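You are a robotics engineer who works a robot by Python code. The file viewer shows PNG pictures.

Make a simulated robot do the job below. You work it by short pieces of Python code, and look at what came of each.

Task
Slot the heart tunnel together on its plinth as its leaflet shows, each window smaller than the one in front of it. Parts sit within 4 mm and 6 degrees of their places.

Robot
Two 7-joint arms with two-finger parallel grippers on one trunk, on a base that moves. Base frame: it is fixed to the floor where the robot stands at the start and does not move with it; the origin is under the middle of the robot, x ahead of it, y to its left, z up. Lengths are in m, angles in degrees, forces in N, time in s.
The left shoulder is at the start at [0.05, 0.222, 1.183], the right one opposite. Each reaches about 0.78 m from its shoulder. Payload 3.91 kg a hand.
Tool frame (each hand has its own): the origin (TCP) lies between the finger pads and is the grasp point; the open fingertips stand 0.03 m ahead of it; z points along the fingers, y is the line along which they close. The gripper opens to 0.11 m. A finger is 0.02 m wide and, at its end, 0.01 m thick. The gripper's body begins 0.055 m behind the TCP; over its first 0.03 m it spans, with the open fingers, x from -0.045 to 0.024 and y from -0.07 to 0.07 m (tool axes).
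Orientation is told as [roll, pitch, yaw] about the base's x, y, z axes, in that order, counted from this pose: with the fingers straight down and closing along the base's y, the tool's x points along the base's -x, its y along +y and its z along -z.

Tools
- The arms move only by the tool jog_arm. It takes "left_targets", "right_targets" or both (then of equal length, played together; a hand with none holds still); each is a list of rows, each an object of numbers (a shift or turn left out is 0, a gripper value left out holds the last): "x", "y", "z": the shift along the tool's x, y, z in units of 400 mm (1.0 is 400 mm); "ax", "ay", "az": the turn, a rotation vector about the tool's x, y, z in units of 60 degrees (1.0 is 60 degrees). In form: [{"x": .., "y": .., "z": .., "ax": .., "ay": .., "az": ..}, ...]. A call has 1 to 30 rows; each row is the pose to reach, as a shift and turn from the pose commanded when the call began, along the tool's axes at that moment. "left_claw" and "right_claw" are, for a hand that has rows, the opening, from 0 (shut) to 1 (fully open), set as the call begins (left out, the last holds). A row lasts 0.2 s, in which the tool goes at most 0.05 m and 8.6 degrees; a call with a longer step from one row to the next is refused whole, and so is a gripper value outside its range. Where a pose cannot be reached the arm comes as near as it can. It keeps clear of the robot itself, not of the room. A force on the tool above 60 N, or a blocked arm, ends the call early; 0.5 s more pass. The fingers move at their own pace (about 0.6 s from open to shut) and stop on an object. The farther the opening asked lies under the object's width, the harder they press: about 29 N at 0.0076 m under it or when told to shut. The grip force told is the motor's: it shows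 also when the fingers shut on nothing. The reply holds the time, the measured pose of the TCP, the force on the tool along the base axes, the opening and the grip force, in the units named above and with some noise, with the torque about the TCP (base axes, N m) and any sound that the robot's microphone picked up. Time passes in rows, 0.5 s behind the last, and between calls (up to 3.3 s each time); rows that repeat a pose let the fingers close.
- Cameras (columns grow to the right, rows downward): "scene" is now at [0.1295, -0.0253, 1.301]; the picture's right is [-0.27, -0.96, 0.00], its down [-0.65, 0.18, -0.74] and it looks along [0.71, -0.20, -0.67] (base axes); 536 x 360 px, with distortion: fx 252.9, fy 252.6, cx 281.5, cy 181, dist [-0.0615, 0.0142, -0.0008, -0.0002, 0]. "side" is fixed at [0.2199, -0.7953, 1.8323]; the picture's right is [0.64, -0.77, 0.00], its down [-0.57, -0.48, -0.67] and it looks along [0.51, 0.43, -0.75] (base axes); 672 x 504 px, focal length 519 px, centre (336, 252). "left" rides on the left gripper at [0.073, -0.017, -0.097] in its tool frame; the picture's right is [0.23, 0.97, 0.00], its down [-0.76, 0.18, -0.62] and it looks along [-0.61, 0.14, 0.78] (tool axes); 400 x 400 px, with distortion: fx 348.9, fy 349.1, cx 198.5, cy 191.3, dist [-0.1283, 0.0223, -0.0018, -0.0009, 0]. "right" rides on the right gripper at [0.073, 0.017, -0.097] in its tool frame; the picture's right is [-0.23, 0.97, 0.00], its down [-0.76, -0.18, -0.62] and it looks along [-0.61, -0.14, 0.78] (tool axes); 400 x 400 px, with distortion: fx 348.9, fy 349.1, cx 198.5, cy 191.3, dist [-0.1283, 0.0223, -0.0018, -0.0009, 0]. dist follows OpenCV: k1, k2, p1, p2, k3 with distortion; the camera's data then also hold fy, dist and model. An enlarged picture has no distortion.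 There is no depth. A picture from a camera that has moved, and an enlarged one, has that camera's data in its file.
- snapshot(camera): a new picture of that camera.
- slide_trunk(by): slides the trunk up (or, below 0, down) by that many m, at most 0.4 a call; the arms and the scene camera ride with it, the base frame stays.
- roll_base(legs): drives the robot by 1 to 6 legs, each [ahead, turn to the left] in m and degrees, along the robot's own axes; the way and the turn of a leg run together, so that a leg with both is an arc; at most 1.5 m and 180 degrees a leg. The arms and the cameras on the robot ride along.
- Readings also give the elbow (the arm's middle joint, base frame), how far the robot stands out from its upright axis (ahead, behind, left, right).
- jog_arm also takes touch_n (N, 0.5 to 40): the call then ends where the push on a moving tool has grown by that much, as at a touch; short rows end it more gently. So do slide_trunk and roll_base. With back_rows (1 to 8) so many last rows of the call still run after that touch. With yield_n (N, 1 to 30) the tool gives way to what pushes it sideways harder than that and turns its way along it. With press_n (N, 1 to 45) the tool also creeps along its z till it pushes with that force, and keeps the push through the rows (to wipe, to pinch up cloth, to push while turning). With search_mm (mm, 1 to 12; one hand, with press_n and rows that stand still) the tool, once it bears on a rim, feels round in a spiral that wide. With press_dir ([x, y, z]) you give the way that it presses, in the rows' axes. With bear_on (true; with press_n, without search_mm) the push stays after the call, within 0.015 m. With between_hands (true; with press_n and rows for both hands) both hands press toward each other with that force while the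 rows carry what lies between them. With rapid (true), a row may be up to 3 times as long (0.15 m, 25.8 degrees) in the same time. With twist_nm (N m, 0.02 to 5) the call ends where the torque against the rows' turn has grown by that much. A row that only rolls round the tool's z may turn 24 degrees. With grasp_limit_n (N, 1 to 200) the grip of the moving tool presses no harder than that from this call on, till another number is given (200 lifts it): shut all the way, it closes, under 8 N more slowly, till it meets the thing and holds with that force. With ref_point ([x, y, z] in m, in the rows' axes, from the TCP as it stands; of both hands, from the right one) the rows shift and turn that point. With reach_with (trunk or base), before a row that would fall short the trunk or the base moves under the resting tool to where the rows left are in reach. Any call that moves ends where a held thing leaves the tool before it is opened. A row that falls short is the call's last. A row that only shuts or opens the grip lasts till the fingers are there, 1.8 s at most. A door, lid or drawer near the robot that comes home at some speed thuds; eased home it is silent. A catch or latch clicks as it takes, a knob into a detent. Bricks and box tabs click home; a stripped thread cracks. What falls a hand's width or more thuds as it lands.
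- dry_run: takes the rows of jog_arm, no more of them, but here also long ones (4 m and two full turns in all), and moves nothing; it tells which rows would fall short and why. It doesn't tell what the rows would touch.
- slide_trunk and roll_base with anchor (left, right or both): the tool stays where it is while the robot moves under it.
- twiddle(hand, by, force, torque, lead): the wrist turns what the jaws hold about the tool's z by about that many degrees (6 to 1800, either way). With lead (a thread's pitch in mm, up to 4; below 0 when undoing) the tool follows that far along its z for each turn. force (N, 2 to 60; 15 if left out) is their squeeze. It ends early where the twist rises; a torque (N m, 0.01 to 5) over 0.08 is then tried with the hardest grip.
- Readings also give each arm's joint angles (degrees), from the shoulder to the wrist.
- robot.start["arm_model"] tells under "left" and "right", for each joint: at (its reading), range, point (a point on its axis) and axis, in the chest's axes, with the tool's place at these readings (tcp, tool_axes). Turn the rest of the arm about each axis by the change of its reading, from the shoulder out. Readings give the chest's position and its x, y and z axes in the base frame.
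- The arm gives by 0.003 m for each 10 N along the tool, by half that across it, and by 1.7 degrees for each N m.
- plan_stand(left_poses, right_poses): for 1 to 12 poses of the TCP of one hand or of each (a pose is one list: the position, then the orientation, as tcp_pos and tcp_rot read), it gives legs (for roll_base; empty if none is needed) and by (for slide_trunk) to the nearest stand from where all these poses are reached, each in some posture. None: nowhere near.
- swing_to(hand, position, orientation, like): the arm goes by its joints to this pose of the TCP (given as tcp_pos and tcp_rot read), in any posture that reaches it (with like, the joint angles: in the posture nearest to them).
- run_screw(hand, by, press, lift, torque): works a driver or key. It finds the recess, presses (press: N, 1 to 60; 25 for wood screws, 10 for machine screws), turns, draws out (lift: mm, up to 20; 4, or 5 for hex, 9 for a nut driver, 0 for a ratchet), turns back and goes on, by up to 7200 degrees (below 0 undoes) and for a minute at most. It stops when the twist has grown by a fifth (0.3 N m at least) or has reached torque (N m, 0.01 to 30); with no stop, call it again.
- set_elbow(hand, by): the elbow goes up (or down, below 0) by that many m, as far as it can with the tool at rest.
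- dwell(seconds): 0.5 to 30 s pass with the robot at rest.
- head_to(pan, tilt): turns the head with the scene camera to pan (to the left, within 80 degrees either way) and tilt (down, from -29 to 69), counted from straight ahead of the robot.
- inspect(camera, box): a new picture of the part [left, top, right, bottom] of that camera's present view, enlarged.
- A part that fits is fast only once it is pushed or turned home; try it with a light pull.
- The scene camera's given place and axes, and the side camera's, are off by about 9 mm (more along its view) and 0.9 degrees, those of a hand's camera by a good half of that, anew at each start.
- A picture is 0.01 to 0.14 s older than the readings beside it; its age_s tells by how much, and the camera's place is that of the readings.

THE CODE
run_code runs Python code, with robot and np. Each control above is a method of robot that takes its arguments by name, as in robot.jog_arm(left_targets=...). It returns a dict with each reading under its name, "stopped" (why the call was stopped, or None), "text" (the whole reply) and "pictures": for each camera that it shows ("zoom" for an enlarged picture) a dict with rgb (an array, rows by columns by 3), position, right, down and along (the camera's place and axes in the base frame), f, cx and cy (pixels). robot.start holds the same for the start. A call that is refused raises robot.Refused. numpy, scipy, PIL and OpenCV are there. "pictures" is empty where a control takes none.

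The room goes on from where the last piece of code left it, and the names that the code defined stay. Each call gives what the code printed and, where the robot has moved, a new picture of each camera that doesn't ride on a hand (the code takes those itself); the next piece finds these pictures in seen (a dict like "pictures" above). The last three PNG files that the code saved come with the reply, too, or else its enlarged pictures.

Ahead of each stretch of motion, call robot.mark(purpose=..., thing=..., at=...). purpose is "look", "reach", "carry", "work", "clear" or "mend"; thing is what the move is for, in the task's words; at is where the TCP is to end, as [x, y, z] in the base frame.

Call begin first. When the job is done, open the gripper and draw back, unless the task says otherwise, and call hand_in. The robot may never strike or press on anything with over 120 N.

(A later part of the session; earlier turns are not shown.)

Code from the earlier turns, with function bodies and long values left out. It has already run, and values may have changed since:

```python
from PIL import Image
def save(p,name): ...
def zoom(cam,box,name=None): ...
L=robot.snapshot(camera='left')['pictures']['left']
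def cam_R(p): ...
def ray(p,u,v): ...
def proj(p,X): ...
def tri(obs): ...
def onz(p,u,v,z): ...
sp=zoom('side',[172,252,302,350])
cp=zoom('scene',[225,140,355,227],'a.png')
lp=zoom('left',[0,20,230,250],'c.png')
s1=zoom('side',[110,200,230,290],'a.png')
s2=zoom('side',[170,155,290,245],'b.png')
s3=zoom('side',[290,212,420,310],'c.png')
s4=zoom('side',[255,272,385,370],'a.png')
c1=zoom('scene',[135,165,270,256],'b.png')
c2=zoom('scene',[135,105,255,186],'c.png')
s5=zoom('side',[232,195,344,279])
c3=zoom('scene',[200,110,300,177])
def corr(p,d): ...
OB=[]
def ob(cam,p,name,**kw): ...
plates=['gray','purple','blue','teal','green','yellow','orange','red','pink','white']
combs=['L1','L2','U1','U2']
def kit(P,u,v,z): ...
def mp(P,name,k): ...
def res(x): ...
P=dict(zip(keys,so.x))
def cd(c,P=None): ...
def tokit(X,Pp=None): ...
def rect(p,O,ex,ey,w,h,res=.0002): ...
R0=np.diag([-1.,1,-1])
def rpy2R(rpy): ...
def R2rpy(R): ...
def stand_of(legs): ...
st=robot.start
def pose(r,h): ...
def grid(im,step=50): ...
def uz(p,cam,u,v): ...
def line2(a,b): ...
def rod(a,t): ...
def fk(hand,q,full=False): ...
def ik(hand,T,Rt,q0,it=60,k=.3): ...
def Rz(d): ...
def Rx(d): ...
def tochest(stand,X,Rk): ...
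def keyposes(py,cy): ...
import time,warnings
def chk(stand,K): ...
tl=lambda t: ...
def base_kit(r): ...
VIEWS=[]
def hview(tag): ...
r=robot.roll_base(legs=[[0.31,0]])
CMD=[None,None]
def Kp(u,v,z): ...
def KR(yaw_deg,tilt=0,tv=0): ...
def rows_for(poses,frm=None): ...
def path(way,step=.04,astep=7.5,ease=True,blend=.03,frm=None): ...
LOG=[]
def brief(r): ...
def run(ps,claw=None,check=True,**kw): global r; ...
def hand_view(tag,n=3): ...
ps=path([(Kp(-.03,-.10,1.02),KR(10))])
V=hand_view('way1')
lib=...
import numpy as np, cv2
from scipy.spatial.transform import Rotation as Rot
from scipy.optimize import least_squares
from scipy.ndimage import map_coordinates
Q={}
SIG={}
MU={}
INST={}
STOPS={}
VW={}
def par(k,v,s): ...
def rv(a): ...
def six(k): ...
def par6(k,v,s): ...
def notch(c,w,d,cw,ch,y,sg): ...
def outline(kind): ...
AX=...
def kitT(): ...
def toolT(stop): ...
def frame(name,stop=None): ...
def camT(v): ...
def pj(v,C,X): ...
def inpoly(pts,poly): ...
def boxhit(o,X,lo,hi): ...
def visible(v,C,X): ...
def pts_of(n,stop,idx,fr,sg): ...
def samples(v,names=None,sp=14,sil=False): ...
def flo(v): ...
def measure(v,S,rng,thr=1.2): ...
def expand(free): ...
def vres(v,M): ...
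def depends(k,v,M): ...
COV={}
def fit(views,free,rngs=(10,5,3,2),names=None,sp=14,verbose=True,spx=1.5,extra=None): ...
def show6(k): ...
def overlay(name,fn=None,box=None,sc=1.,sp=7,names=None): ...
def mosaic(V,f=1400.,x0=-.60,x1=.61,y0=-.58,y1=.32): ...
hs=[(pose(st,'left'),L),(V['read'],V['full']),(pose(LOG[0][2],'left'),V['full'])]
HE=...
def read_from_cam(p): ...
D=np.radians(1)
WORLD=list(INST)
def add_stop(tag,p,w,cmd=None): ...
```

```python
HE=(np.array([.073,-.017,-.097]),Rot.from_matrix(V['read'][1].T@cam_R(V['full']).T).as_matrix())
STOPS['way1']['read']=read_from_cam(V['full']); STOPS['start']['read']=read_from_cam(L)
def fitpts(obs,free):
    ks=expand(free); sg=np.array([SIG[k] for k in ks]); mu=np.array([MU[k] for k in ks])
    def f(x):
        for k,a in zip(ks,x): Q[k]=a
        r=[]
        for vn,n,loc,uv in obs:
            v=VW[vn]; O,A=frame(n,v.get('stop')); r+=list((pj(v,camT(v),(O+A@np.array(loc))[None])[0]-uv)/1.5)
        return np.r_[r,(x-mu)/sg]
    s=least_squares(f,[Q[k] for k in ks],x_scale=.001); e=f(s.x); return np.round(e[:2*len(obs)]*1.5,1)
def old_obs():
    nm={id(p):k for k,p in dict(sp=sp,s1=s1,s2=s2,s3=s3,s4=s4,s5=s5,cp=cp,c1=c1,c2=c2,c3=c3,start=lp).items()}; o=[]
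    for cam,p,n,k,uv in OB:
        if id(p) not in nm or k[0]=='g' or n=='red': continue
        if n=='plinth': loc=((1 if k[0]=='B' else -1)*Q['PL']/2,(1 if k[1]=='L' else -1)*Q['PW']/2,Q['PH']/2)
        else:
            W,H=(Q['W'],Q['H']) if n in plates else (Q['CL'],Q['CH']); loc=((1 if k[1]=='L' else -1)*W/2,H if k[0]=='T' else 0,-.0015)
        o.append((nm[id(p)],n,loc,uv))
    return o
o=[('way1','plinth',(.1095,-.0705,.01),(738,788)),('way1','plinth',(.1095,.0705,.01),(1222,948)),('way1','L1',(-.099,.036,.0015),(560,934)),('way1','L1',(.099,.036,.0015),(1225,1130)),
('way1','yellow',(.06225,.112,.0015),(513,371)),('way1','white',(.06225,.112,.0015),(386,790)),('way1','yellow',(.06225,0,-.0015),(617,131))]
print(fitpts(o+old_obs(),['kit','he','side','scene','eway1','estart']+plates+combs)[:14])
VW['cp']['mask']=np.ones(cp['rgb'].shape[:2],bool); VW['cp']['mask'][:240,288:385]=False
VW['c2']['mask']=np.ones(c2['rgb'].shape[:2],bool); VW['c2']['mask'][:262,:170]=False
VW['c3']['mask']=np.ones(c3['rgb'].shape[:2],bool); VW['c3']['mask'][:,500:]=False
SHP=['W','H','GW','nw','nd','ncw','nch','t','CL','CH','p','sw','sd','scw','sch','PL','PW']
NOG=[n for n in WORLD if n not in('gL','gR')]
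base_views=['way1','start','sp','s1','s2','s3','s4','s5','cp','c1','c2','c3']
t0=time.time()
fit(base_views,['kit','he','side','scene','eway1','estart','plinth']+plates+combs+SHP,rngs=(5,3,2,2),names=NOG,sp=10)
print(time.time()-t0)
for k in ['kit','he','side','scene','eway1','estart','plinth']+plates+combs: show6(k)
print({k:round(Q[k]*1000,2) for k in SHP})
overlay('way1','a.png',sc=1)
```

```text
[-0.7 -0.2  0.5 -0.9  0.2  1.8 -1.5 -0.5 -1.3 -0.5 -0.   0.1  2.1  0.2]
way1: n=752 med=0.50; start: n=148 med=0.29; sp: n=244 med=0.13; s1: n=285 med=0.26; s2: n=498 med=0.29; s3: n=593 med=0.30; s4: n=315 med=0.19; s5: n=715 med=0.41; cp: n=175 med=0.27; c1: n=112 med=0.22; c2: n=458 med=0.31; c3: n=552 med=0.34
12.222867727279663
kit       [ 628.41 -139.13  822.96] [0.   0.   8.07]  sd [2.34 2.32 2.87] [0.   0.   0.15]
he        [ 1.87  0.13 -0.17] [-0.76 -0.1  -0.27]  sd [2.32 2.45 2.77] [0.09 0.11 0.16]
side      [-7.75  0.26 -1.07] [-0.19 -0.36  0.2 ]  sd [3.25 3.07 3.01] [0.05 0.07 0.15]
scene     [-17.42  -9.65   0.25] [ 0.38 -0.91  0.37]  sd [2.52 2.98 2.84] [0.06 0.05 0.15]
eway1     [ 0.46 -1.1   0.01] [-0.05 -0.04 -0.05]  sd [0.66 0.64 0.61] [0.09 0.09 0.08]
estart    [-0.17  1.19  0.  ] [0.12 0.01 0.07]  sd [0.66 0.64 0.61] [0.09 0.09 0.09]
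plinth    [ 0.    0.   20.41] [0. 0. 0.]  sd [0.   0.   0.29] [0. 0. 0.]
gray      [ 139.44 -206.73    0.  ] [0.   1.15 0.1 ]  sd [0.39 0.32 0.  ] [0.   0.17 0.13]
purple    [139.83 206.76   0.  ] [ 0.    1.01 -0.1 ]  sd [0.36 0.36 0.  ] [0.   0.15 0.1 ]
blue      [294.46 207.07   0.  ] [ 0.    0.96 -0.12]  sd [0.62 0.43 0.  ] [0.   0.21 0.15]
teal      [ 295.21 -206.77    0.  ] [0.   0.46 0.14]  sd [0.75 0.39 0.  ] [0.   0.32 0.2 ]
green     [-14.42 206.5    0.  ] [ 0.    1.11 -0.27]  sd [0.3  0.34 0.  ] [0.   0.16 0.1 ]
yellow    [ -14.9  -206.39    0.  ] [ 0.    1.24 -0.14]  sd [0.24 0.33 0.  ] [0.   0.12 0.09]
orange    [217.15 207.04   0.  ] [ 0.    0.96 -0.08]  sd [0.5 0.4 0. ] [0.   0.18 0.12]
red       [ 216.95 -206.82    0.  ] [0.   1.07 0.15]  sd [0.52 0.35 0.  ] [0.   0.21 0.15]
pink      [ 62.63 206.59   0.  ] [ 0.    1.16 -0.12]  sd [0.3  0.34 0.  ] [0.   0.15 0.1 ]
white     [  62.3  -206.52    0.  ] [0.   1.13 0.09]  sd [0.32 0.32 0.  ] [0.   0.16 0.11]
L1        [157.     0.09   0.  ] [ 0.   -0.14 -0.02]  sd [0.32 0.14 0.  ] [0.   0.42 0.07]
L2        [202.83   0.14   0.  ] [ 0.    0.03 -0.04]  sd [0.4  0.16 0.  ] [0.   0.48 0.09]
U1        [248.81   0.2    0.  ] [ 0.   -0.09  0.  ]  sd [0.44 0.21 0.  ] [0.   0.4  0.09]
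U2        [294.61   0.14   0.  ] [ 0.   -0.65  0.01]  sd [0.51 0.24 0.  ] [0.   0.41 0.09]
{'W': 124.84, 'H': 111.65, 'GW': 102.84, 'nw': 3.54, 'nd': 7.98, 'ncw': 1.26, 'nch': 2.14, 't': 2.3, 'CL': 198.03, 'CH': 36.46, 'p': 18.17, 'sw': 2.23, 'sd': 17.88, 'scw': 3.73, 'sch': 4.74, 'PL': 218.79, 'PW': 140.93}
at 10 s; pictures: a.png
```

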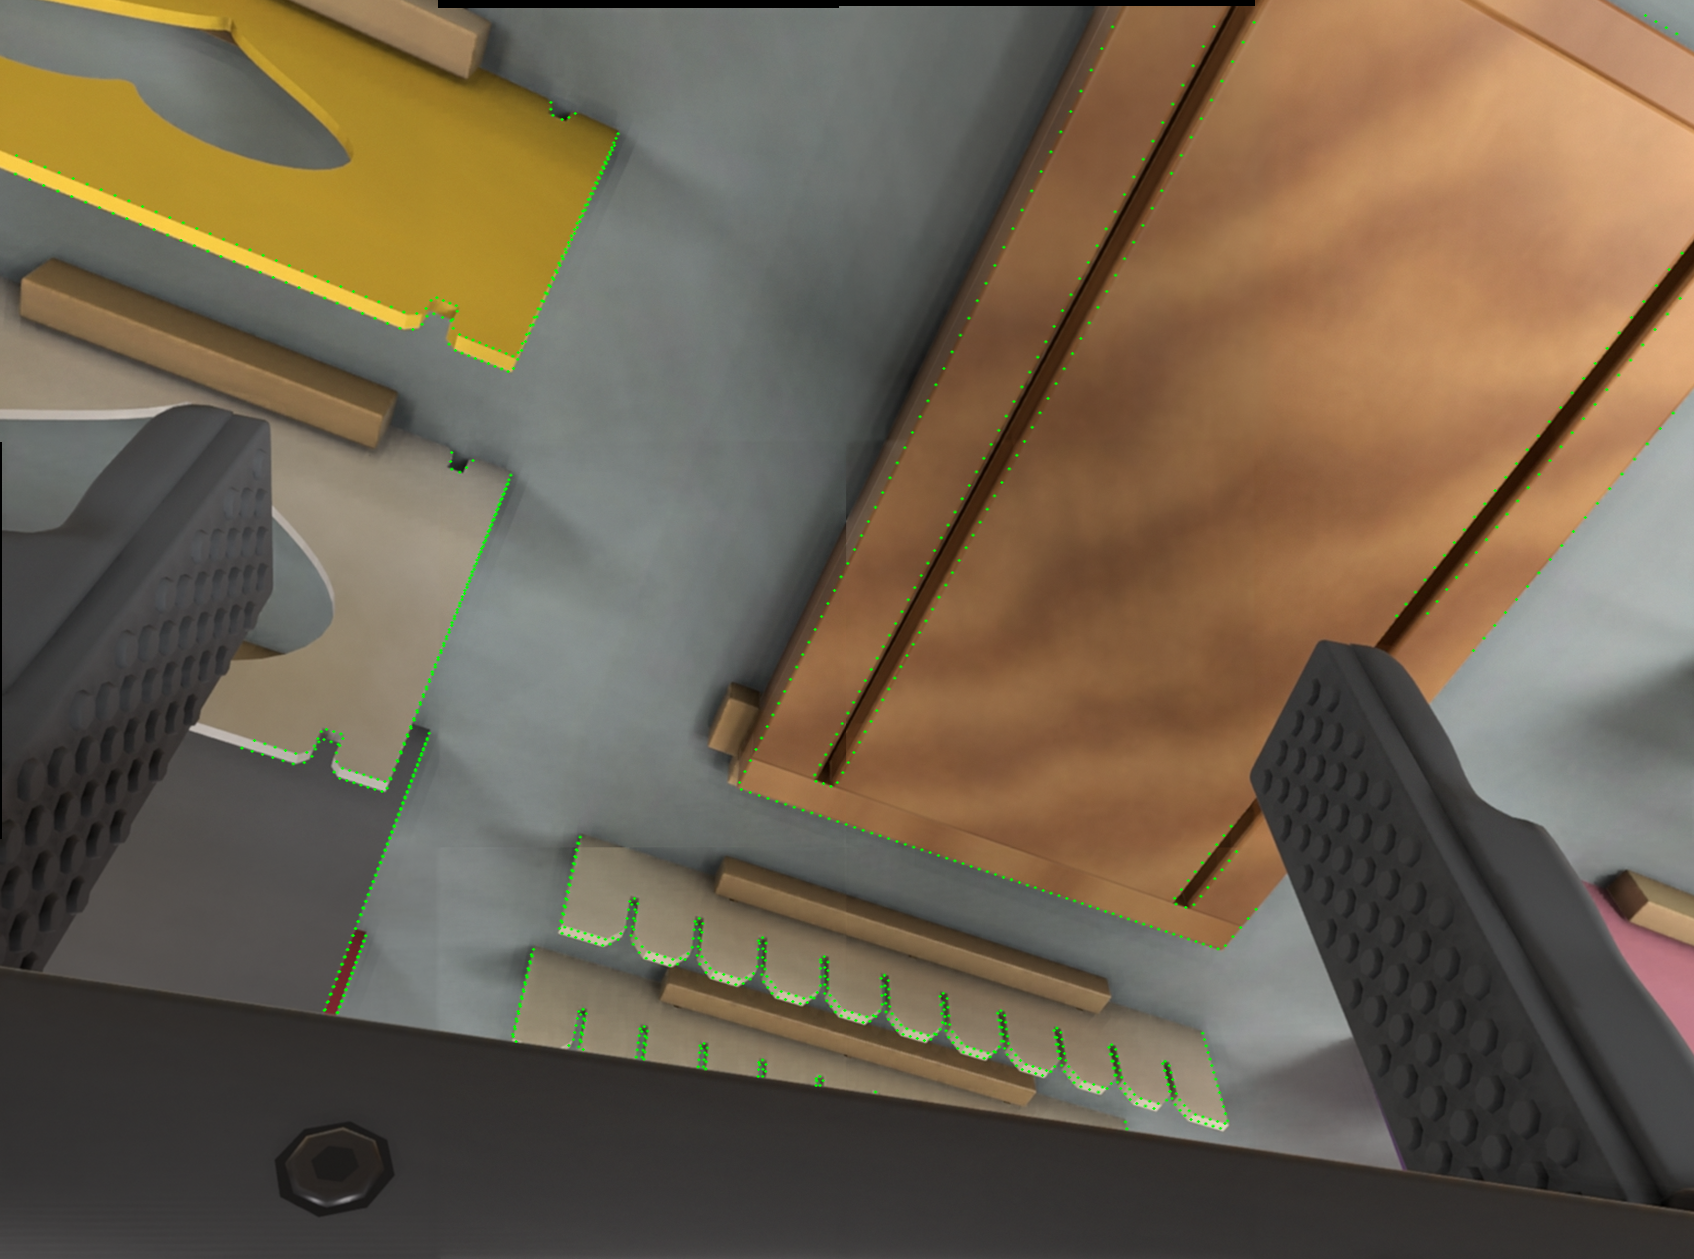

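```python
lib=lib.replace("+[(-W/2,H)]),q['t']\n    if kind in","+[(-W/2,H)]),q['tp']\n    if kind in").replace("return HEART(),q['t']","return HEART(),q['th']")
def relib():
    exec(lib.replace("Q={}; SIG={}; MU={}; INST={}; STOPS={}; VW={}","").replace("COV={}",""),globals())
relib(); par('tp',.002,.0004); par('th',.003,.0005); Q['t']=.003; MU['sw']=.0025; SHP.append('tp')
for n in plates: Q[n+'.b']=0.005; Q[n+'.x']+=.001
fit(base_views,['kit','he','side','scene','eway1','estart','plinth']+plates+combs+SHP,rngs=(4,3,2,2),names=NOG,sp=10)
for k in ['kit','he','side','scene','eway1','estart','plinth']+plates+combs: show6(k)
print({k:round(Q[k]*1000,2) for k in SHP})
def syncP():
    k=six('kit'); P['ox'],P['oy'],P['z0'],P['yaw']=k[0],k[1],k[2],k[5]
syncP()
ps=path([(Kp(.10,-.02,.975),KR(70)),(Kp(Q['L1.x'],0,.91),KR(90))])
run(ps,claw=.022)
def look(tag,inst=None,n=3):
    V=hand_view(tag); add_stop(tag,V['full'],V['w'],V['cmd']); VW[tag]=dict(cam='left',stop=tag,img=mosaic(V),inst=list(inst or WORLD),fm=.003); VIEWS[-1]={k:V[k] for k in('tag','cmd','read','w')}
    T,Rm=STOPS[tag]['read']; Rk=Rz(-np.degrees(P['yaw']))
    print(tag,'cam-derived minus cmd',np.round(1000*Rk@(T-CMD[0]),2),np.round(Rk@Rot.from_matrix(Rm@CMD[1].T).as_rotvec(degrees=True),2)); return VW[tag]
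look('L1h'); overlay('L1h','a.png',sc=.8)
```

```text
way1: n=656 med=0.27; start: n=145 med=0.32; sp: n=240 med=0.19; s1: n=286 med=0.16; s2: n=492 med=0.15; s3: n=576 med=0.16; s4: n=315 med=0.18; s5: n=640 med=0.14; cp: n=176 med=0.26; c1: n=108 med=0.28; c2: n=458 med=0.27; c3: n=548 med=0.22
kit       [ 628.67 -139.25  823.67] [0.   0.   7.99]  sd [2.35 2.33 2.88] [0.   0.   0.15]
he        [ 1.44 -0.46 -0.31] [-0.79 -0.13 -0.28]  sd [2.33 2.45 2.77] [0.09 0.11 0.16]
side      [-9.73  0.84 -1.41] [-0.19 -0.45  0.13]  sd [3.33 3.1  3.01] [0.05 0.08 0.15]
scene     [-17.41  -9.91  -0.24] [ 0.45 -1.    0.31]  sd [2.53 3.   2.83] [0.06 0.05 0.15]
eway1     [ 0.52 -1.09 -0.12] [-0.04 -0.03 -0.05]  sd [0.66 0.64 0.6 ] [0.09 0.09 0.08]
estart    [-0.22  1.18  0.14] [ 0.11 -0.    0.07]  sd [0.66 0.64 0.6 ] [0.09 0.09 0.08]
plinth    [ 0.   0.  20.2] [0. 0. 0.]  sd [0.  0.  0.3] [0. 0. 0.]
gray      [ 139.44 -206.65    0.  ] [0.   0.98 0.09]  sd [0.39 0.33 0.  ] [0.   0.18 0.13]
purple    [139.54 206.57   0.  ] [ 0.    0.96 -0.09]  sd [0.36 0.35 0.  ] [0.   0.16 0.1 ]
blue      [294.27 207.04   0.  ] [ 0.    0.93 -0.1 ]  sd [0.62 0.42 0.  ] [0.   0.21 0.14]
teal      [ 295.06 -206.7     0.  ] [0.   0.49 0.13]  sd [0.75 0.39 0.  ] [0.   0.32 0.19]
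green     [-14.58 206.2    0.  ] [ 0.    0.95 -0.17]  sd [0.29 0.35 0.  ] [0.   0.16 0.1 ]
yellow    [ -14.77 -206.46    0.  ] [ 0.    0.93 -0.1 ]  sd [0.28 0.34 0.  ] [0.   0.17 0.11]
orange    [216.89 206.92   0.  ] [ 0.    0.92 -0.05]  sd [0.5  0.39 0.  ] [0.   0.19 0.12]
red       [ 216.97 -206.73    0.  ] [0.   0.93 0.19]  sd [0.52 0.35 0.  ] [0.   0.22 0.15]
pink      [ 62.37 206.34   0.  ] [ 0.    1.08 -0.08]  sd [0.3  0.34 0.  ] [0.   0.16 0.1 ]
white     [  62.17 -206.52    0.  ] [0.   1.04 0.01]  sd [0.32 0.33 0.  ] [0.   0.17 0.11]
L1        [157.32   0.06   0.  ] [ 0.   -0.38 -0.06]  sd [0.33 0.13 0.  ] [0.   0.39 0.06]
L2        [203.07   0.11   0.  ] [ 0.   -0.32 -0.05]  sd [0.41 0.15 0.  ] [0.   0.47 0.08]
U1        [249.05   0.12   0.  ] [ 0.   -0.58 -0.02]  sd [0.45 0.2  0.  ] [0.   0.38 0.08]
U2        [294.84   0.13   0.  ] [ 0.   -0.54 -0.  ]  sd [0.52 0.23 0.  ] [0.   0.41 0.08]
{'W': 124.87, 'H': 111.8, 'GW': 102.78, 'nw': 3.45, 'nd': 7.91, 'ncw': 1.3, 'nch': 2.24, 't': 3.15, 'CL': 197.82, 'CH': 36.39, 'p': 18.16, 'sw': 2.28, 'sd': 17.97, 'scw': 3.97, 'sch': 5.25, 'PL': 219.0, 'PW': 140.69, 'tp': 2.05}
t=12.6 stop=None kit=[0.1587 0.0002 0.9102] err(mm,uvz)=[1.4 0.2 0.2] rot=[ 0.   -0.1   0.11] F=[-0.5 -0.7  0.8] M=[0.01 0.02 0.02] w=0.0218 g=0.0 q=[91.5, 111.8, -105.5, 96.4, -92.3, 76.0, -39.8] chest=[0.164, -0.2546, 1.1785]
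   | left joints allow a turn about the tool's z of: [130.0, -210.0]
L1h cam-derived minus cmd [1.14 0.73 1.79] [ 0.12 -0.2  -0.05]
at 13 s; pictures: scene, side, a.png
```

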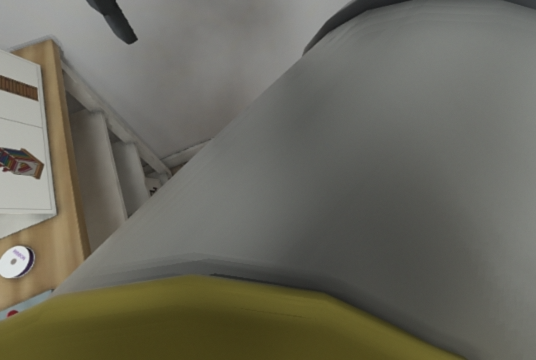

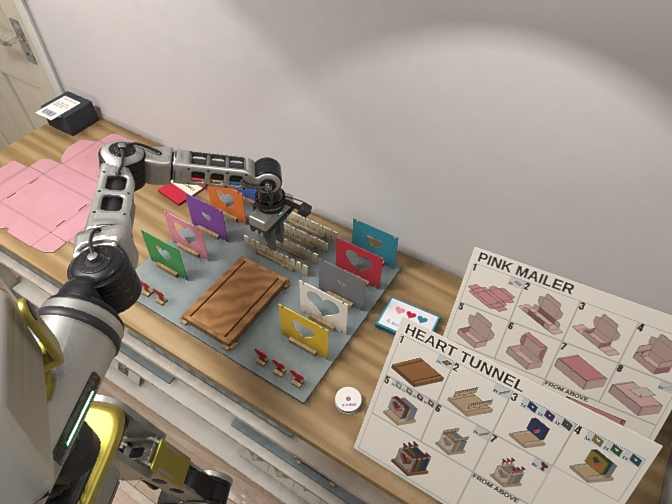

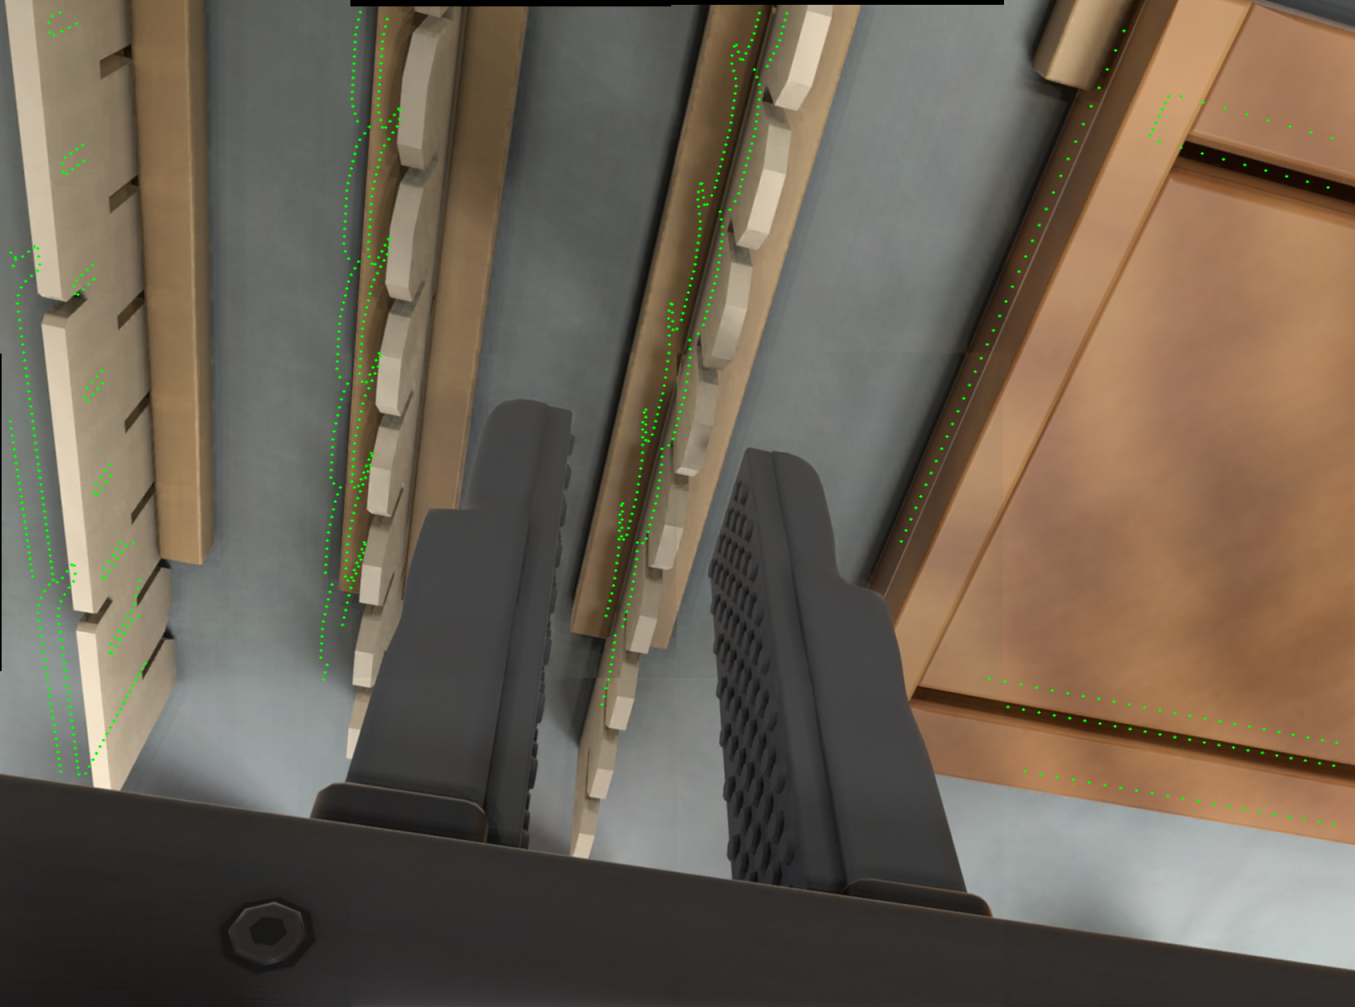

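```python
k=1/.8
o2=[('L1h','U1',(-.003,.0364,.0015),(38*k,293*k)),('L1h','U1',(.0515,.0364,.0015),(74*k,607*k)),('L1h','plinth',(.0998,-.0514,.01),(1182*k,148*k)),('L1h','plinth',(.0998,.0514,.01),(916*k,692*k))]
print(fitpts(o2+o,['kit','he','eL1h','eway1']))
fitpts(old_obs(),['side','scene','estart'])
base_views.append('L1h'); ST=['eway1','estart','eL1h']
fit(base_views,['kit','he','side','scene']+ST,rngs=(6,4),names=NOG,sp=10)
fit(base_views,['kit','he','side','scene','plinth']+ST+plates+combs+SHP,rngs=(4,3,2,2),names=NOG,sp=10)
for k in ['kit','he','side','scene','plinth']+ST+plates+combs: show6(k)
print({k:round(Q[k]*1000,2) for k in SHP})
VW['L1h']['fm']=.0015
overlay('L1h','a.png',sc=.8)
```

```text
[-1.9 -2.5  2.1  0.6 -1.6  1.9  2.5 -0.1 -0.1  0.   0.7  0.9  0.1 -0.9 -0.4 -1.4 -1.3 -1.6  0.4  2.8  1.3  0.3]
way1: n=774 med=0.34; start: n=141 med=0.28; sp: n=255 med=0.21; s1: n=302 med=0.18; s2: n=493 med=0.16; s3: n=579 med=0.18; s4: n=317 med=0.20; s5: n=645 med=0.14; cp: n=177 med=0.25; c1: n=109 med=0.29; c2: n=457 med=0.24; c3: n=550 med=0.31; L1h: n=749 med=0.35
way1: n=765 med=0.26; start: n=145 med=0.28; sp: n=240 med=0.14; s1: n=291 med=0.16; s2: n=490 med=0.16; s3: n=580 med=0.18; s4: n=315 med=0.21; s5: n=672 med=0.15; cp: n=177 med=0.20; c1: n=109 med=0.22; c2: n=458 med=0.27; c3: n=549 med=0.22; L1h: n=747 med=0.10
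kit       [ 624.55 -140.51  822.29] [0.   0.   8.08]  sd [0.76 0.69 2.83] [0.   0.   0.15]
he        [ 5.01 -1.22 -0.19] [-0.75  0.17 -0.39]  sd [0.8  0.89 2.76] [0.07 0.08 0.15]
side      [-6.22 -4.32 -0.56] [-0.1  -0.13  0.36]  sd [2.35 1.85 2.98] [0.04 0.05 0.14]
scene     [-21.49  -9.93   0.26] [ 0.33 -0.86  0.3 ]  sd [1.06 1.7  2.81] [0.05 0.04 0.15]
plinth    [ 0.   0.  20.1] [0. 0. 0.]  sd [0.   0.   0.21] [0. 0. 0.]
eway1     [ 0.06 -0.86  0.25] [ 0.03 -0.11 -0.05]  sd [0.6  0.57 0.47] [0.07 0.08 0.07]
estart    [0.04 1.02 0.35] [ 0.09 -0.03  0.04]  sd [0.65 0.61 0.58] [0.09 0.09 0.08]
eL1h      [ 0.23 -0.   -0.59] [-0.15 -0.04  0.04]  sd [0.68 0.68 0.48] [0.08 0.08 0.07]
gray      [ 139.1  -207.15    0.  ] [0.   1.41 0.14]  sd [0.37 0.3  0.  ] [0.   0.16 0.12]
purple    [138.95 206.85   0.  ] [0.   1.35 0.03]  sd [0.33 0.33 0.  ] [0.   0.14 0.09]
blue      [293.23 207.05   0.  ] [ 0.    1.26 -0.05]  sd [0.59 0.41 0.  ] [0.   0.22 0.14]
teal      [ 294.44 -207.04    0.  ] [0.   0.67 0.09]  sd [0.72 0.36 0.  ] [0.   0.32 0.19]
green     [-14.94 206.69   0.  ] [ 0.    1.36 -0.06]  sd [0.26 0.32 0.  ] [0.   0.14 0.09]
yellow    [ -15.03 -207.12    0.  ] [ 0.    1.58 -0.01]  sd [0.21 0.3  0.  ] [0.   0.11 0.07]
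orange    [216.07 207.04   0.  ] [0.   1.29 0.03]  sd [0.46 0.37 0.  ] [0.   0.17 0.11]
red       [ 216.35 -207.2     0.  ] [0.   1.33 0.17]  sd [0.49 0.32 0.  ] [0.   0.21 0.14]
pink      [ 61.94 206.72   0.  ] [0.   1.47 0.03]  sd [0.27 0.32 0.  ] [0.   0.14 0.09]
white     [  62.06 -207.08    0.  ] [0.   1.45 0.15]  sd [0.29 0.3  0.  ] [0.   0.15 0.1 ]
L1        [156.92  -0.07   0.  ] [ 0.   -0.02 -0.02]  sd [0.24 0.09 0.  ] [0.   0.15 0.04]
L2        [202.57  -0.06   0.  ] [ 0.   -0.15 -0.02]  sd [0.31 0.12 0.  ] [0.   0.19 0.05]
U1        [248.09  -0.09   0.  ] [ 0.   -0.01 -0.01]  sd [0.36 0.15 0.  ] [0.   0.16 0.05]
U2        [293.91  -0.06   0.  ] [ 0.   -0.34  0.01]  sd [0.48 0.2  0.  ] [0.   0.39 0.08]
{'W': 124.96, 'H': 111.65, 'GW': 102.84, 'nw': 3.45, 'nd': 8.03, 'ncw': 1.28, 'nch': 2.29, 't': 3.09, 'CL': 198.16, 'CH': 36.36, 'p': 18.2, 'sw': 2.31, 'sd': 18.11, 'scw': 4.03, 'sch': 5.31, 'PL': 218.62, 'PW': 141.08, 'tp': 2.07}
at 13 s; pictures: a.png
```

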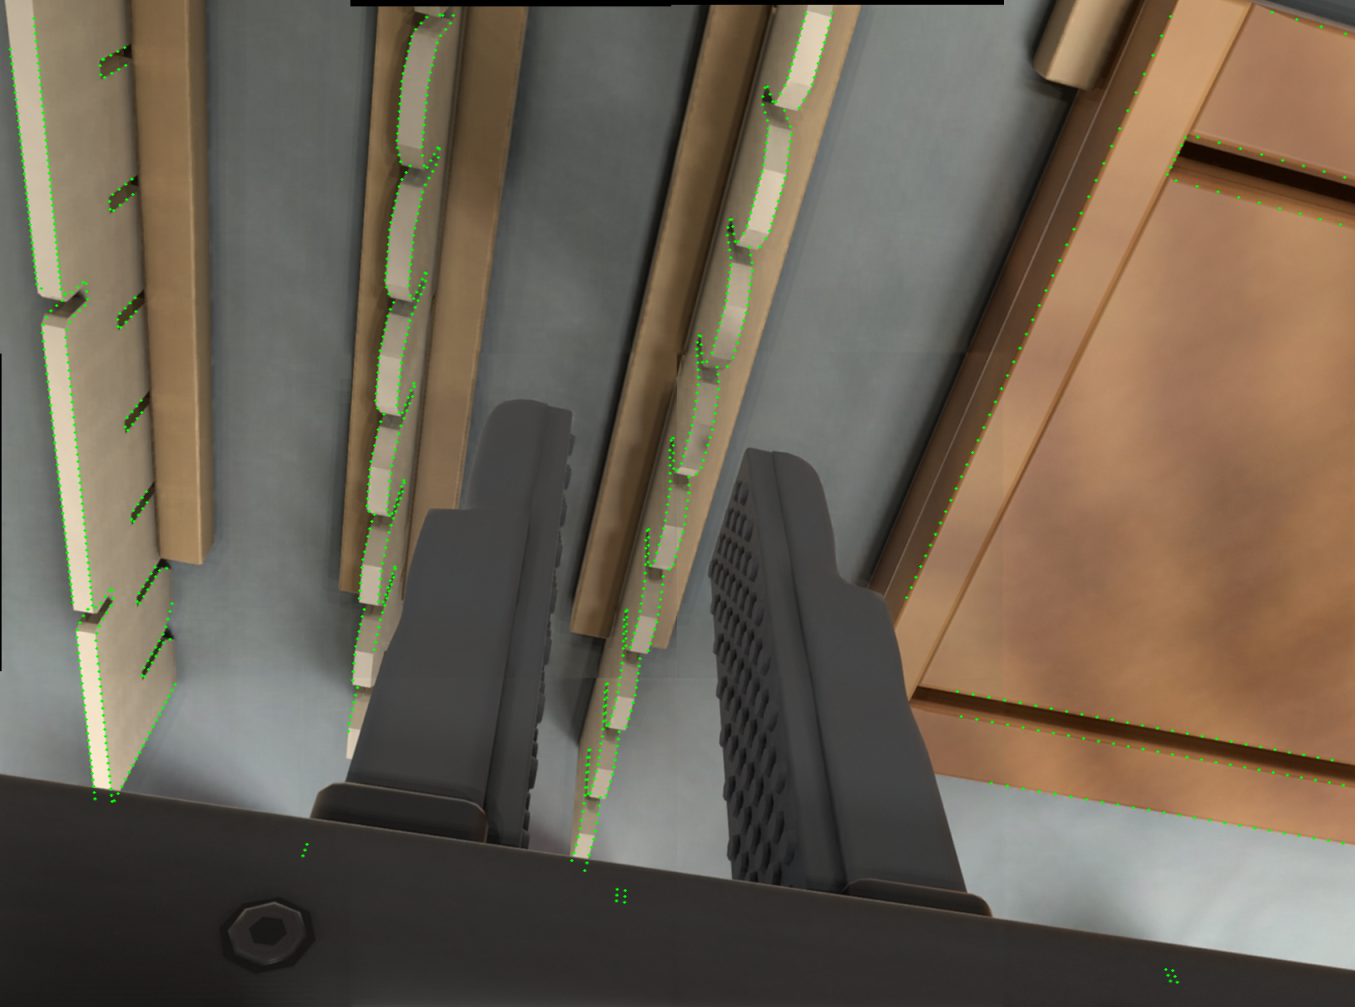

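```python
yy,xx=np.mgrid[:1260,:1694]; RAIL=yy<968+xx*(1212-968)/1694-10
for n in('way1','L1h'): VW[n]['mask']=RAIL[:VW[n]['img']['rgb'].shape[0],:VW[n]['img']['rgb'].shape[1]]
def crop(n,c,s=60,sc=5):
    im=VW[n]['img']['rgb'][int(c[1])-s:int(c[1])+s,int(c[0])-s:int(c[0])+s]; im=np.clip(im*1.5,0,255).astype(np.uint8); im=cv2.resize(im,None,fx=sc/2,fy=sc/2,interpolation=cv2.INTER_CUBIC); m=im.shape[0]//2
    cv2.circle(im,(m,m),2,(255,0,0),-1); return im
FO=[('way1',1,-1,(268,421)),('way1',-1,-1,(272,590)),('way1',1,1,(1322,641)),('way1',-1,1,(1251,777)),('L1h',1,-1,(714,512)),('L1h',1,1,(933,560)),('L1h',-1,1,(886,712))]
Image.fromarray(np.vstack([np.hstack([crop(f[0],f[3]) for f in FO[:4]]),np.hstack([crop(f[0],f[3]) for f in FO[4:]+FO[:1]])])).save('a.png')
def ff(x):
    r=[]; Rc=(rv(x[3:6])@HE[1]).T
    for n,sx,sy,uv in FO:
        X=np.array([[sx*x[6],sy*(STOPS[n]['w']/2+x[7]),.03]]); r+=list((pj(VW[n],(HE[0]+x[:3],Rc),X)[0]-uv)/2)
    return np.r_[r,(x[3:6]-six('he')[3:])/(.1*D),x[7]/.001]
s=least_squares(ff,np.r_[six('he'),.0095,0],x_scale=.001); print(s.x[:3]*1000,np.degrees(s.x[3:6]),s.x[6:]*1000,s.fun.round(1),np.sqrt(np.diag(np.linalg.inv(s.jac.T@s.jac)))[:3]*1000)
```

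```text
[ 2.5964  0.7619 -3.8833] [-0.7523  0.1683 -0.308 ] [9.6802 0.693 ] [-0.  -0.7 -0.8  0.3 -0.3  0.2 -1.   0.9  0.8  0.9  0.6 -0.1  0.6 -1.4  0.   0.   0.8  0.7] [0.373  0.2871 0.5141]
at 13 s; pictures: a.png
```

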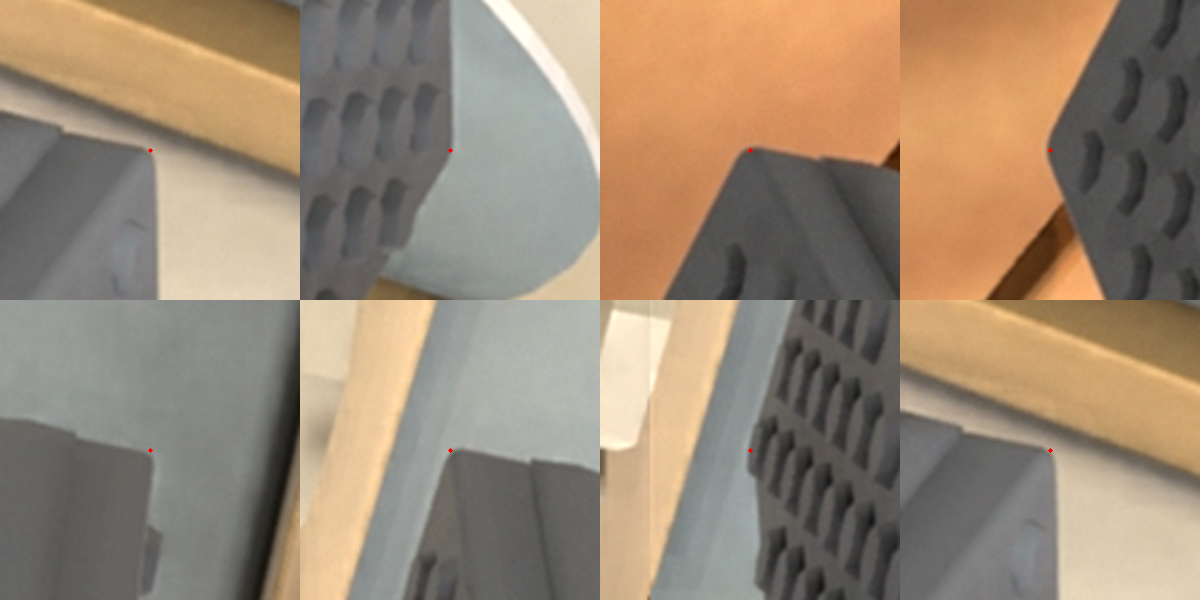

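```python
for c,m,sg in zip('xyz',s.x[:3],(.0003,.00015,.0004)): MU['he.'+c]=m; SIG['he.'+c]=sg
for c,m in zip('abc',s.x[3:6]): MU['he.'+c]=m; SIG['he.'+c]=.15*D
for e in ST:
    for c in 'xyz': SIG[e+'.'+c]=.001
for n in plates: MU[n+'.b']=1.3*D
fit(base_views,['kit','he','side','scene','plinth']+ST+plates+combs+SHP,rngs=(3,2,2,2),names=NOG,sp=10)
for k in ['kit','he','side','scene','plinth']+ST+['L1','L2']: show6(k)
print({k:round(Q[k]*1000,2) for k in SHP}); syncP()
DEL=[np.zeros(3),np.eye(3)]
def kitpose(T,Rm):
    K,Rk=kitT(); return Rk.T@(T-K),Rk.T@Rm
def update(tag,pr=True):
    T,Rm=toolT(tag); Tc,Rc=STOPS[tag]['cmd']; DEL[:]=[T-Tc,Rm@Rc.T]; a,b=kitpose(T,Rm); Rk=kitT()[1].T
    if pr: print(tag,'true tool (kit, mm)',np.round(a*1000,2),np.round(R2rpy(b),2),' true-cmd',np.round(Rk@DEL[0]*1000,2),np.round(Rk@Rot.from_matrix(DEL[1]).as_rotvec(degrees=True),2))
update('way1'); update('L1h')
def cmd_for(Xk,Rk):
    "commanded pose for a true tool pose given in the kit frame"
    K,RK=kitT(); return K+RK@np.array(Xk,float)-DEL[0],DEL[1].T@RK@Rk
def kr(yaw_deg,tilt=0): return Rx(tilt)@Rz(yaw_deg)@R0
```

```text
way1: n=673 med=0.23; start: n=137 med=0.26; sp: n=240 med=0.14; s1: n=291 med=0.12; s2: n=490 med=0.13; s3: n=579 med=0.16; s4: n=316 med=0.17; s5: n=670 med=0.13; cp: n=175 med=0.20; c1: n=109 med=0.18; c2: n=457 med=0.28; c3: n=548 med=0.23; L1h: n=756 med=0.09
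kit       [ 624.68 -138.53  825.84] [0.   0.   7.98]  sd [0.66 0.64 0.86] [0.   0.   0.11]
he        [ 2.82  0.72 -3.86] [-0.78  0.25 -0.31]  sd [0.29 0.15 0.4 ] [0.07 0.07 0.1 ]
side      [-4.43 -2.69  2.65] [-0.04 -0.03  0.32]  sd [1.7  1.48 1.48] [0.04 0.05 0.11]
scene     [-20.81  -6.45   4.15] [ 0.27 -0.82  0.19]  sd [1.   1.32 0.97] [0.05 0.04 0.11]
plinth    [ 0.    0.   20.12] [0. 0. 0.]  sd [0.  0.  0.2] [0. 0. 0.]
eway1     [-1.   -1.31  0.31] [ 0.01 -0.09 -0.03]  sd [0.67 0.64 0.63] [0.07 0.07 0.07]
estart    [-0.76  1.52  0.31] [0.07 0.01 0.02]  sd [0.8  0.78 0.76] [0.09 0.09 0.08]
eL1h      [ 2.38 -0.03 -0.77] [-0.07 -0.02  0.03]  sd [0.71 0.74 0.64] [0.08 0.07 0.07]
L1        [156.73  -0.08   0.  ] [ 0.   -0.02 -0.01]  sd [0.23 0.09 0.  ] [0.   0.14 0.04]
L2        [202.3   -0.06   0.  ] [ 0.   -0.11 -0.01]  sd [0.3  0.12 0.  ] [0.   0.2  0.05]
{'W': 125.0, 'H': 111.32, 'GW': 102.85, 'nw': 3.47, 'nd': 8.06, 'ncw': 1.29, 'nch': 2.31, 't': 3.09, 'CL': 198.1, 'CH': 36.33, 'p': 18.19, 'sw': 2.3, 'sd': 18.07, 'scw': 4.02, 'sch': 5.27, 'PL': 218.3, 'PW': 141.1, 'tp': 2.07}
way1 true tool (kit, mm) [ -19.61 -105.49  193.39] [-0.22  0.01 10.28]  true-cmd [-1.31 -2.9  -0.77] [-0.21 -0.03 -0.04]
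L1h true tool (kit, mm) [164.67  -0.89  85.17] [-0.21 -0.04 89.99]  true-cmd [3.49 0.37 1.01] [ 0.04 -0.21 -0.02]
at 13 s; pictures: none, as the robot has not moved
```

```python
def look(tag,inst=None):
    V=hand_view(tag); add_stop(tag,V['full'],V['w'],V['cmd']); img=mosaic(V)
    VW[tag]=dict(cam='left',stop=tag,img=img,inst=list(inst or WORLD),fm=.0015,mask=RAIL[:img['rgb'].shape[0],:img['rgb'].shape[1]]); VIEWS[-1]={k:V[k] for k in('tag','cmd','read','w')}
    for c in 'xyz': SIG['e'+tag+'.'+c]=.003
    for c in 'abc': SIG['e'+tag+'.'+c]=.15*D
    # first guess: the same offset from the command as at the last look
    T,Rm=STOPS[tag]['read']; g=np.r_[CMD[0]+DEL[0]-T,Rot.from_matrix(DEL[1]@CMD[1]@Rm.T).as_rotvec()]
    for c,a in zip('xyz',g[:3]): Q['e'+tag+'.'+c]=float(a)
    return VW[tag]
def locate(tag,free=(),names=None,rngs=(16,10,5,3,2),pr=True):
    v=VW[tag]; names=names or [n for n in v['inst'] if n not in('gL','gR')]
    fit([tag],['e'+tag],rngs=rngs[:3],names=[n for n in names if INST[n]['ax']!='tool'],sp=10,verbose=False)
    fit([tag],['e'+tag]+list(free),rngs=rngs[1:] if free else rngs[3:],names=names,sp=10,verbose=pr)
    if pr:
        show6('e'+tag)
        for f in free:
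            if f not in Q: show6(f)
    update(tag,pr)
u=Q['L1.x']
run(path([cmd_for((u,0,.073),kr(90)),cmd_for((u,0,.045),kr(90))],step=.02,blend=.01))
look('L1g'); locate('L1g'); overlay('L1g','a.png',sc=.6)
```

```text
t=13.7 stop=None kit=[ 0.154  -0.0004  0.8705] err(mm,uvz)=[0.7 0.  0.7] rot=[ 0.04 -0.41 -0.  ] F=[ 0.  -0.5  0.3] M=[-0.02  0.03 -0.02] w=0.0218 g=0.1 q=[89.3, 110.4, -112.1, 96.3, -92.6, 67.3, -38.4] chest=[0.1639, -0.2545, 1.1785]
   | left joints allow a turn about the tool's z of: [130.0, -210.0]
L1g: n=276 med=0.98
eL1g      [ 3.44 -0.54 -1.38] [ 0.03 -0.13  0.39]  sd [0.05 0.1  0.09] [0.11 0.09 0.05]
L1g true tool (kit, mm) [155.33  -0.36  44.63] [-0.31 -0.09 90.3 ]  true-cmd [2.09 0.01 0.64] [ 0.13 -0.52  0.28]
at 14 s; pictures: scene, side, a.png
```

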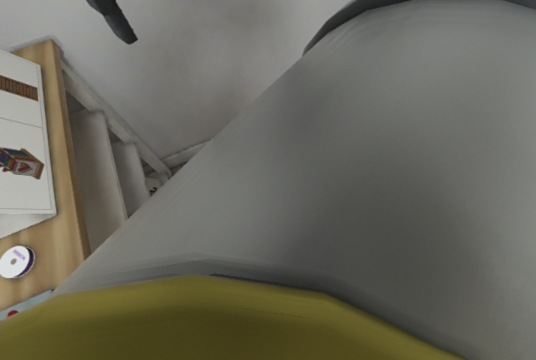

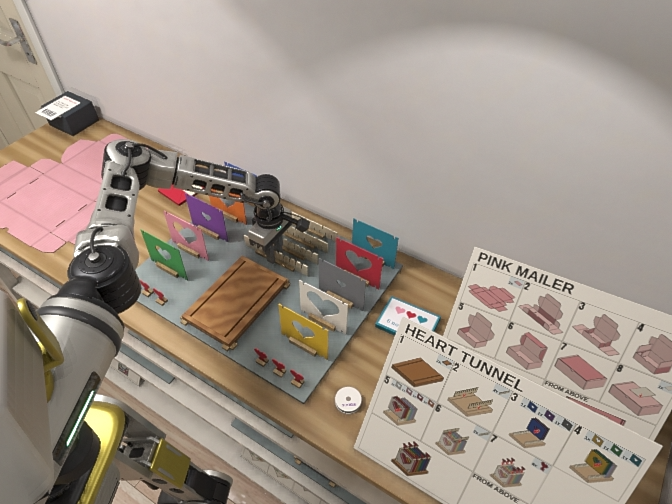

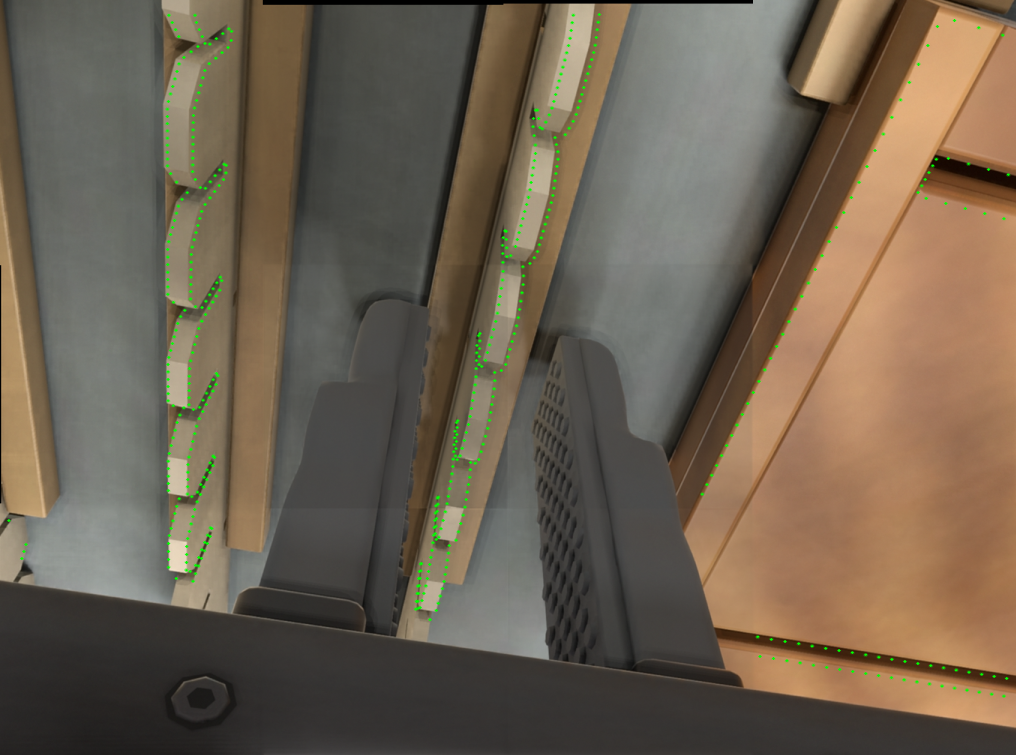

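```python
lib+=r'''
from scipy.ndimage import gaussian_filter1d, maximum_filter1d
RNG=np.random.default_rng(0)
def coarse(views,keys,sig,names=None,Rg=70,N=6000):
    ks=keys; Js=[];PR=[]; kk=np.arange(-Rg-1,Rg+2,1.)
    for tag in views:
        v=VW[tag]; S=samples(v,names,9); im=flo(v)
        if not S: continue
        for s in S: s['m']=s['uv']
        r=vres(v,S); J=np.zeros((len(r),len(ks)))
        for j,k in enumerate(ks): Q[k]+=1e-5; J[:,j]=(vres(v,S)-r)/1e-5; Q[k]-=1e-5
        uv,tg,nm=[np.vstack([s[c] for s in S]) for c in('uv','tg','nm')]; pr=[]
        for a in(-2,2):
            p=uv[:,None,:]+a*tg[:,None,:]+kk[None,:,None]*nm[:,None,:]
            pr.append(np.stack([map_coordinates(im[...,c],[p[...,1],p[...,0]],order=1,mode='nearest') for c in range(3)],-1))
        pr=(pr[0]+pr[1])/2; g=np.linalg.norm(pr[:,2:]-pr[:,:-2],axis=2)/3.46; PR.append(np.tanh(np.maximum(g-.5,0)/3)); Js.append(J)
    J=np.vstack(Js); G=np.vstack(PR); sig=np.array(sig,float); ii=np.arange(len(J))[None,:]
    def sc(Dd,Gs): return Gs[ii,np.clip(np.rint(Dd@J.T+Rg).astype(int),0,2*Rg)].mean(1)-.004*((Dd/sig)**2).sum(1)
    Dd=RNG.normal(size=(N,len(ks)))*sig; Dd[0]=0; Hs=J.T@J/len(J)
    for bl in(5,3.5,2.5,1.7,1.2,1):
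        Gs=gaussian_filter1d(maximum_filter1d(G,int(bl)*2-1,axis=1),bl*.7,axis=1); s=sc(Dd,Gs); top=Dd[np.argsort(-s)[:60]]
        Cv=np.linalg.cholesky(np.linalg.inv(Hs/(bl*.8)**2+np.diag(4/sig**2))); Dd=np.vstack([top,np.repeat(top,40,0)+RNG.normal(size=(2400,len(ks)))@Cv.T])
    s=sc(Dd,Gs); b=Dd[np.argmax(s)]
    for k,a in zip(ks,b): Q[k]+=float(a)
    return s.max()
'''
relib()
def k6(k,cs='xyzabc'): return [k+'.'+c for c in cs]
def locate(tag,free=(),names=None,pr=True,sg=.002):
    v=VW[tag]; names=names or [n for n in v['inst'] if n not in('gL','gR')]; fixed=[n for n in names if INST[n]['ax']!='tool']
    s=coarse([tag],k6('e'+tag),[sg]*3+[.1*D]*3,fixed); s=coarse([tag],k6('e'+tag),[sg/4]*3+[.1*D]*3,fixed)
    fit([tag],['e'+tag]+list(free),rngs=(5,4,3,2),names=names,sp=10,verbose=pr)
    if pr:
        print('score',round(s,2)); show6('e'+tag)
        for f in free:
            if f not in Q: show6(f)
    update(tag,pr)
for c in 'abc': Q['eL1g.'+c]=0
locate('L1g'); overlay('L1g','a.png',sc=.6)
```

```text
L1g: n=557 med=0.20
score 0.88
eL1g      [ 3.13 -0.14 -1.15] [-0.01 -0.06 -0.03]  sd [0.01 0.04 0.04] [0.06 0.04 0.01]
L1g true tool (kit, mm) [155.07   0.09  44.85] [-0.23 -0.06 89.88]  true-cmd [1.84 0.46 0.86] [ 0.1  -0.44 -0.14]
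at 14 s; pictures: a.png
```

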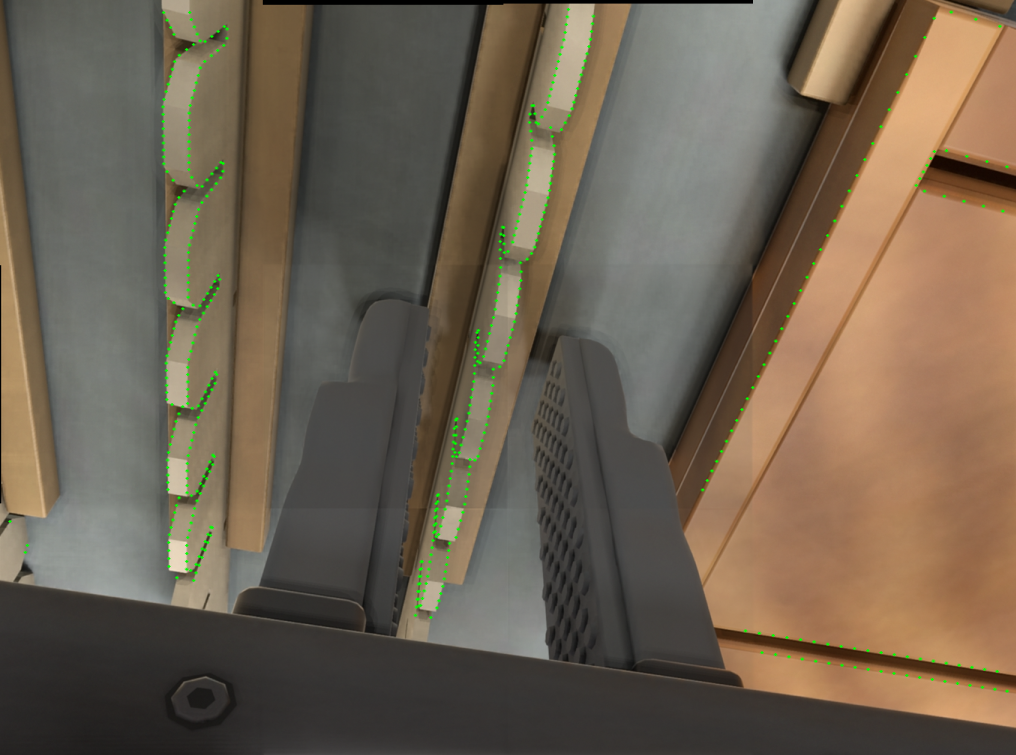

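```python
g=cmd_for((Q['L1.x']-.0002,0,.045),kr(90))
run([g,g,g],claw=0)
ALL=[n for n in WORLD]
def hold(n,kind,x,z,tilt=0):
    h=n+'@h'; INST[h]=dict(kind=kind,ax='tool',R=Rot.from_euler('y',tilt,degrees=True).as_matrix()); par6(h,[x,0,z,0,0,0],[.001,.0004,.001,.4*D,.5*D,.3*D]); return h
h=hold('L1','combL',0,.045); WORLD.remove('L1')
robot.mark(purpose='carry',thing='lower comb',at=list(cmd_for((0,.0514,.055),kr(0))[0]))
ps=path([cmd_for((Q['L1.x'],0,.045+.05),kr(90))],step=.02)
print(len(ps))
look('L1c',WORLD+[h]); locate('L1c',[h]); overlay('L1c','a.png',sc=.6)
```

```text
t=14.3 stop=None kit=[ 0.1559 -0.0016  0.872 ] err(mm,uvz)=[ 1.2 -1.2  2. ] rot=[-0.   -0.14 -0.03] F=[-1.1  1.8  2.3] M=[ 0.28  0.02 -0.01] w=0.0027 g=29.0 q=[89.4, 110.1, -111.9, 95.5, -91.7, 67.7, -39.2] chest=[0.1637, -0.2545, 1.1785]
   | left joints allow a turn about the tool's z of: [130.0, -210.0]
5
L1c: n=453 med=0.18
score 0.91
eL1c      [ 1.48 -0.09 -0.96] [-0.07 -0.03  0.02]  sd [0.04 0.05 0.06] [0.06 0.07 0.02]
L1@h      [-0.32  0.22 45.02] [ 0.22  0.1  -0.14]  sd [0.29 0.09 0.47] [0.14 0.39 0.07]
L1c true tool (kit, mm) [157.13  -0.14  46.12] [ 0.25  0.13 89.89]  true-cmd [2.44 0.31 1.99] [-0.03 -0.19 -0.25]
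at 14 s; pictures: scene, side, a.png
```

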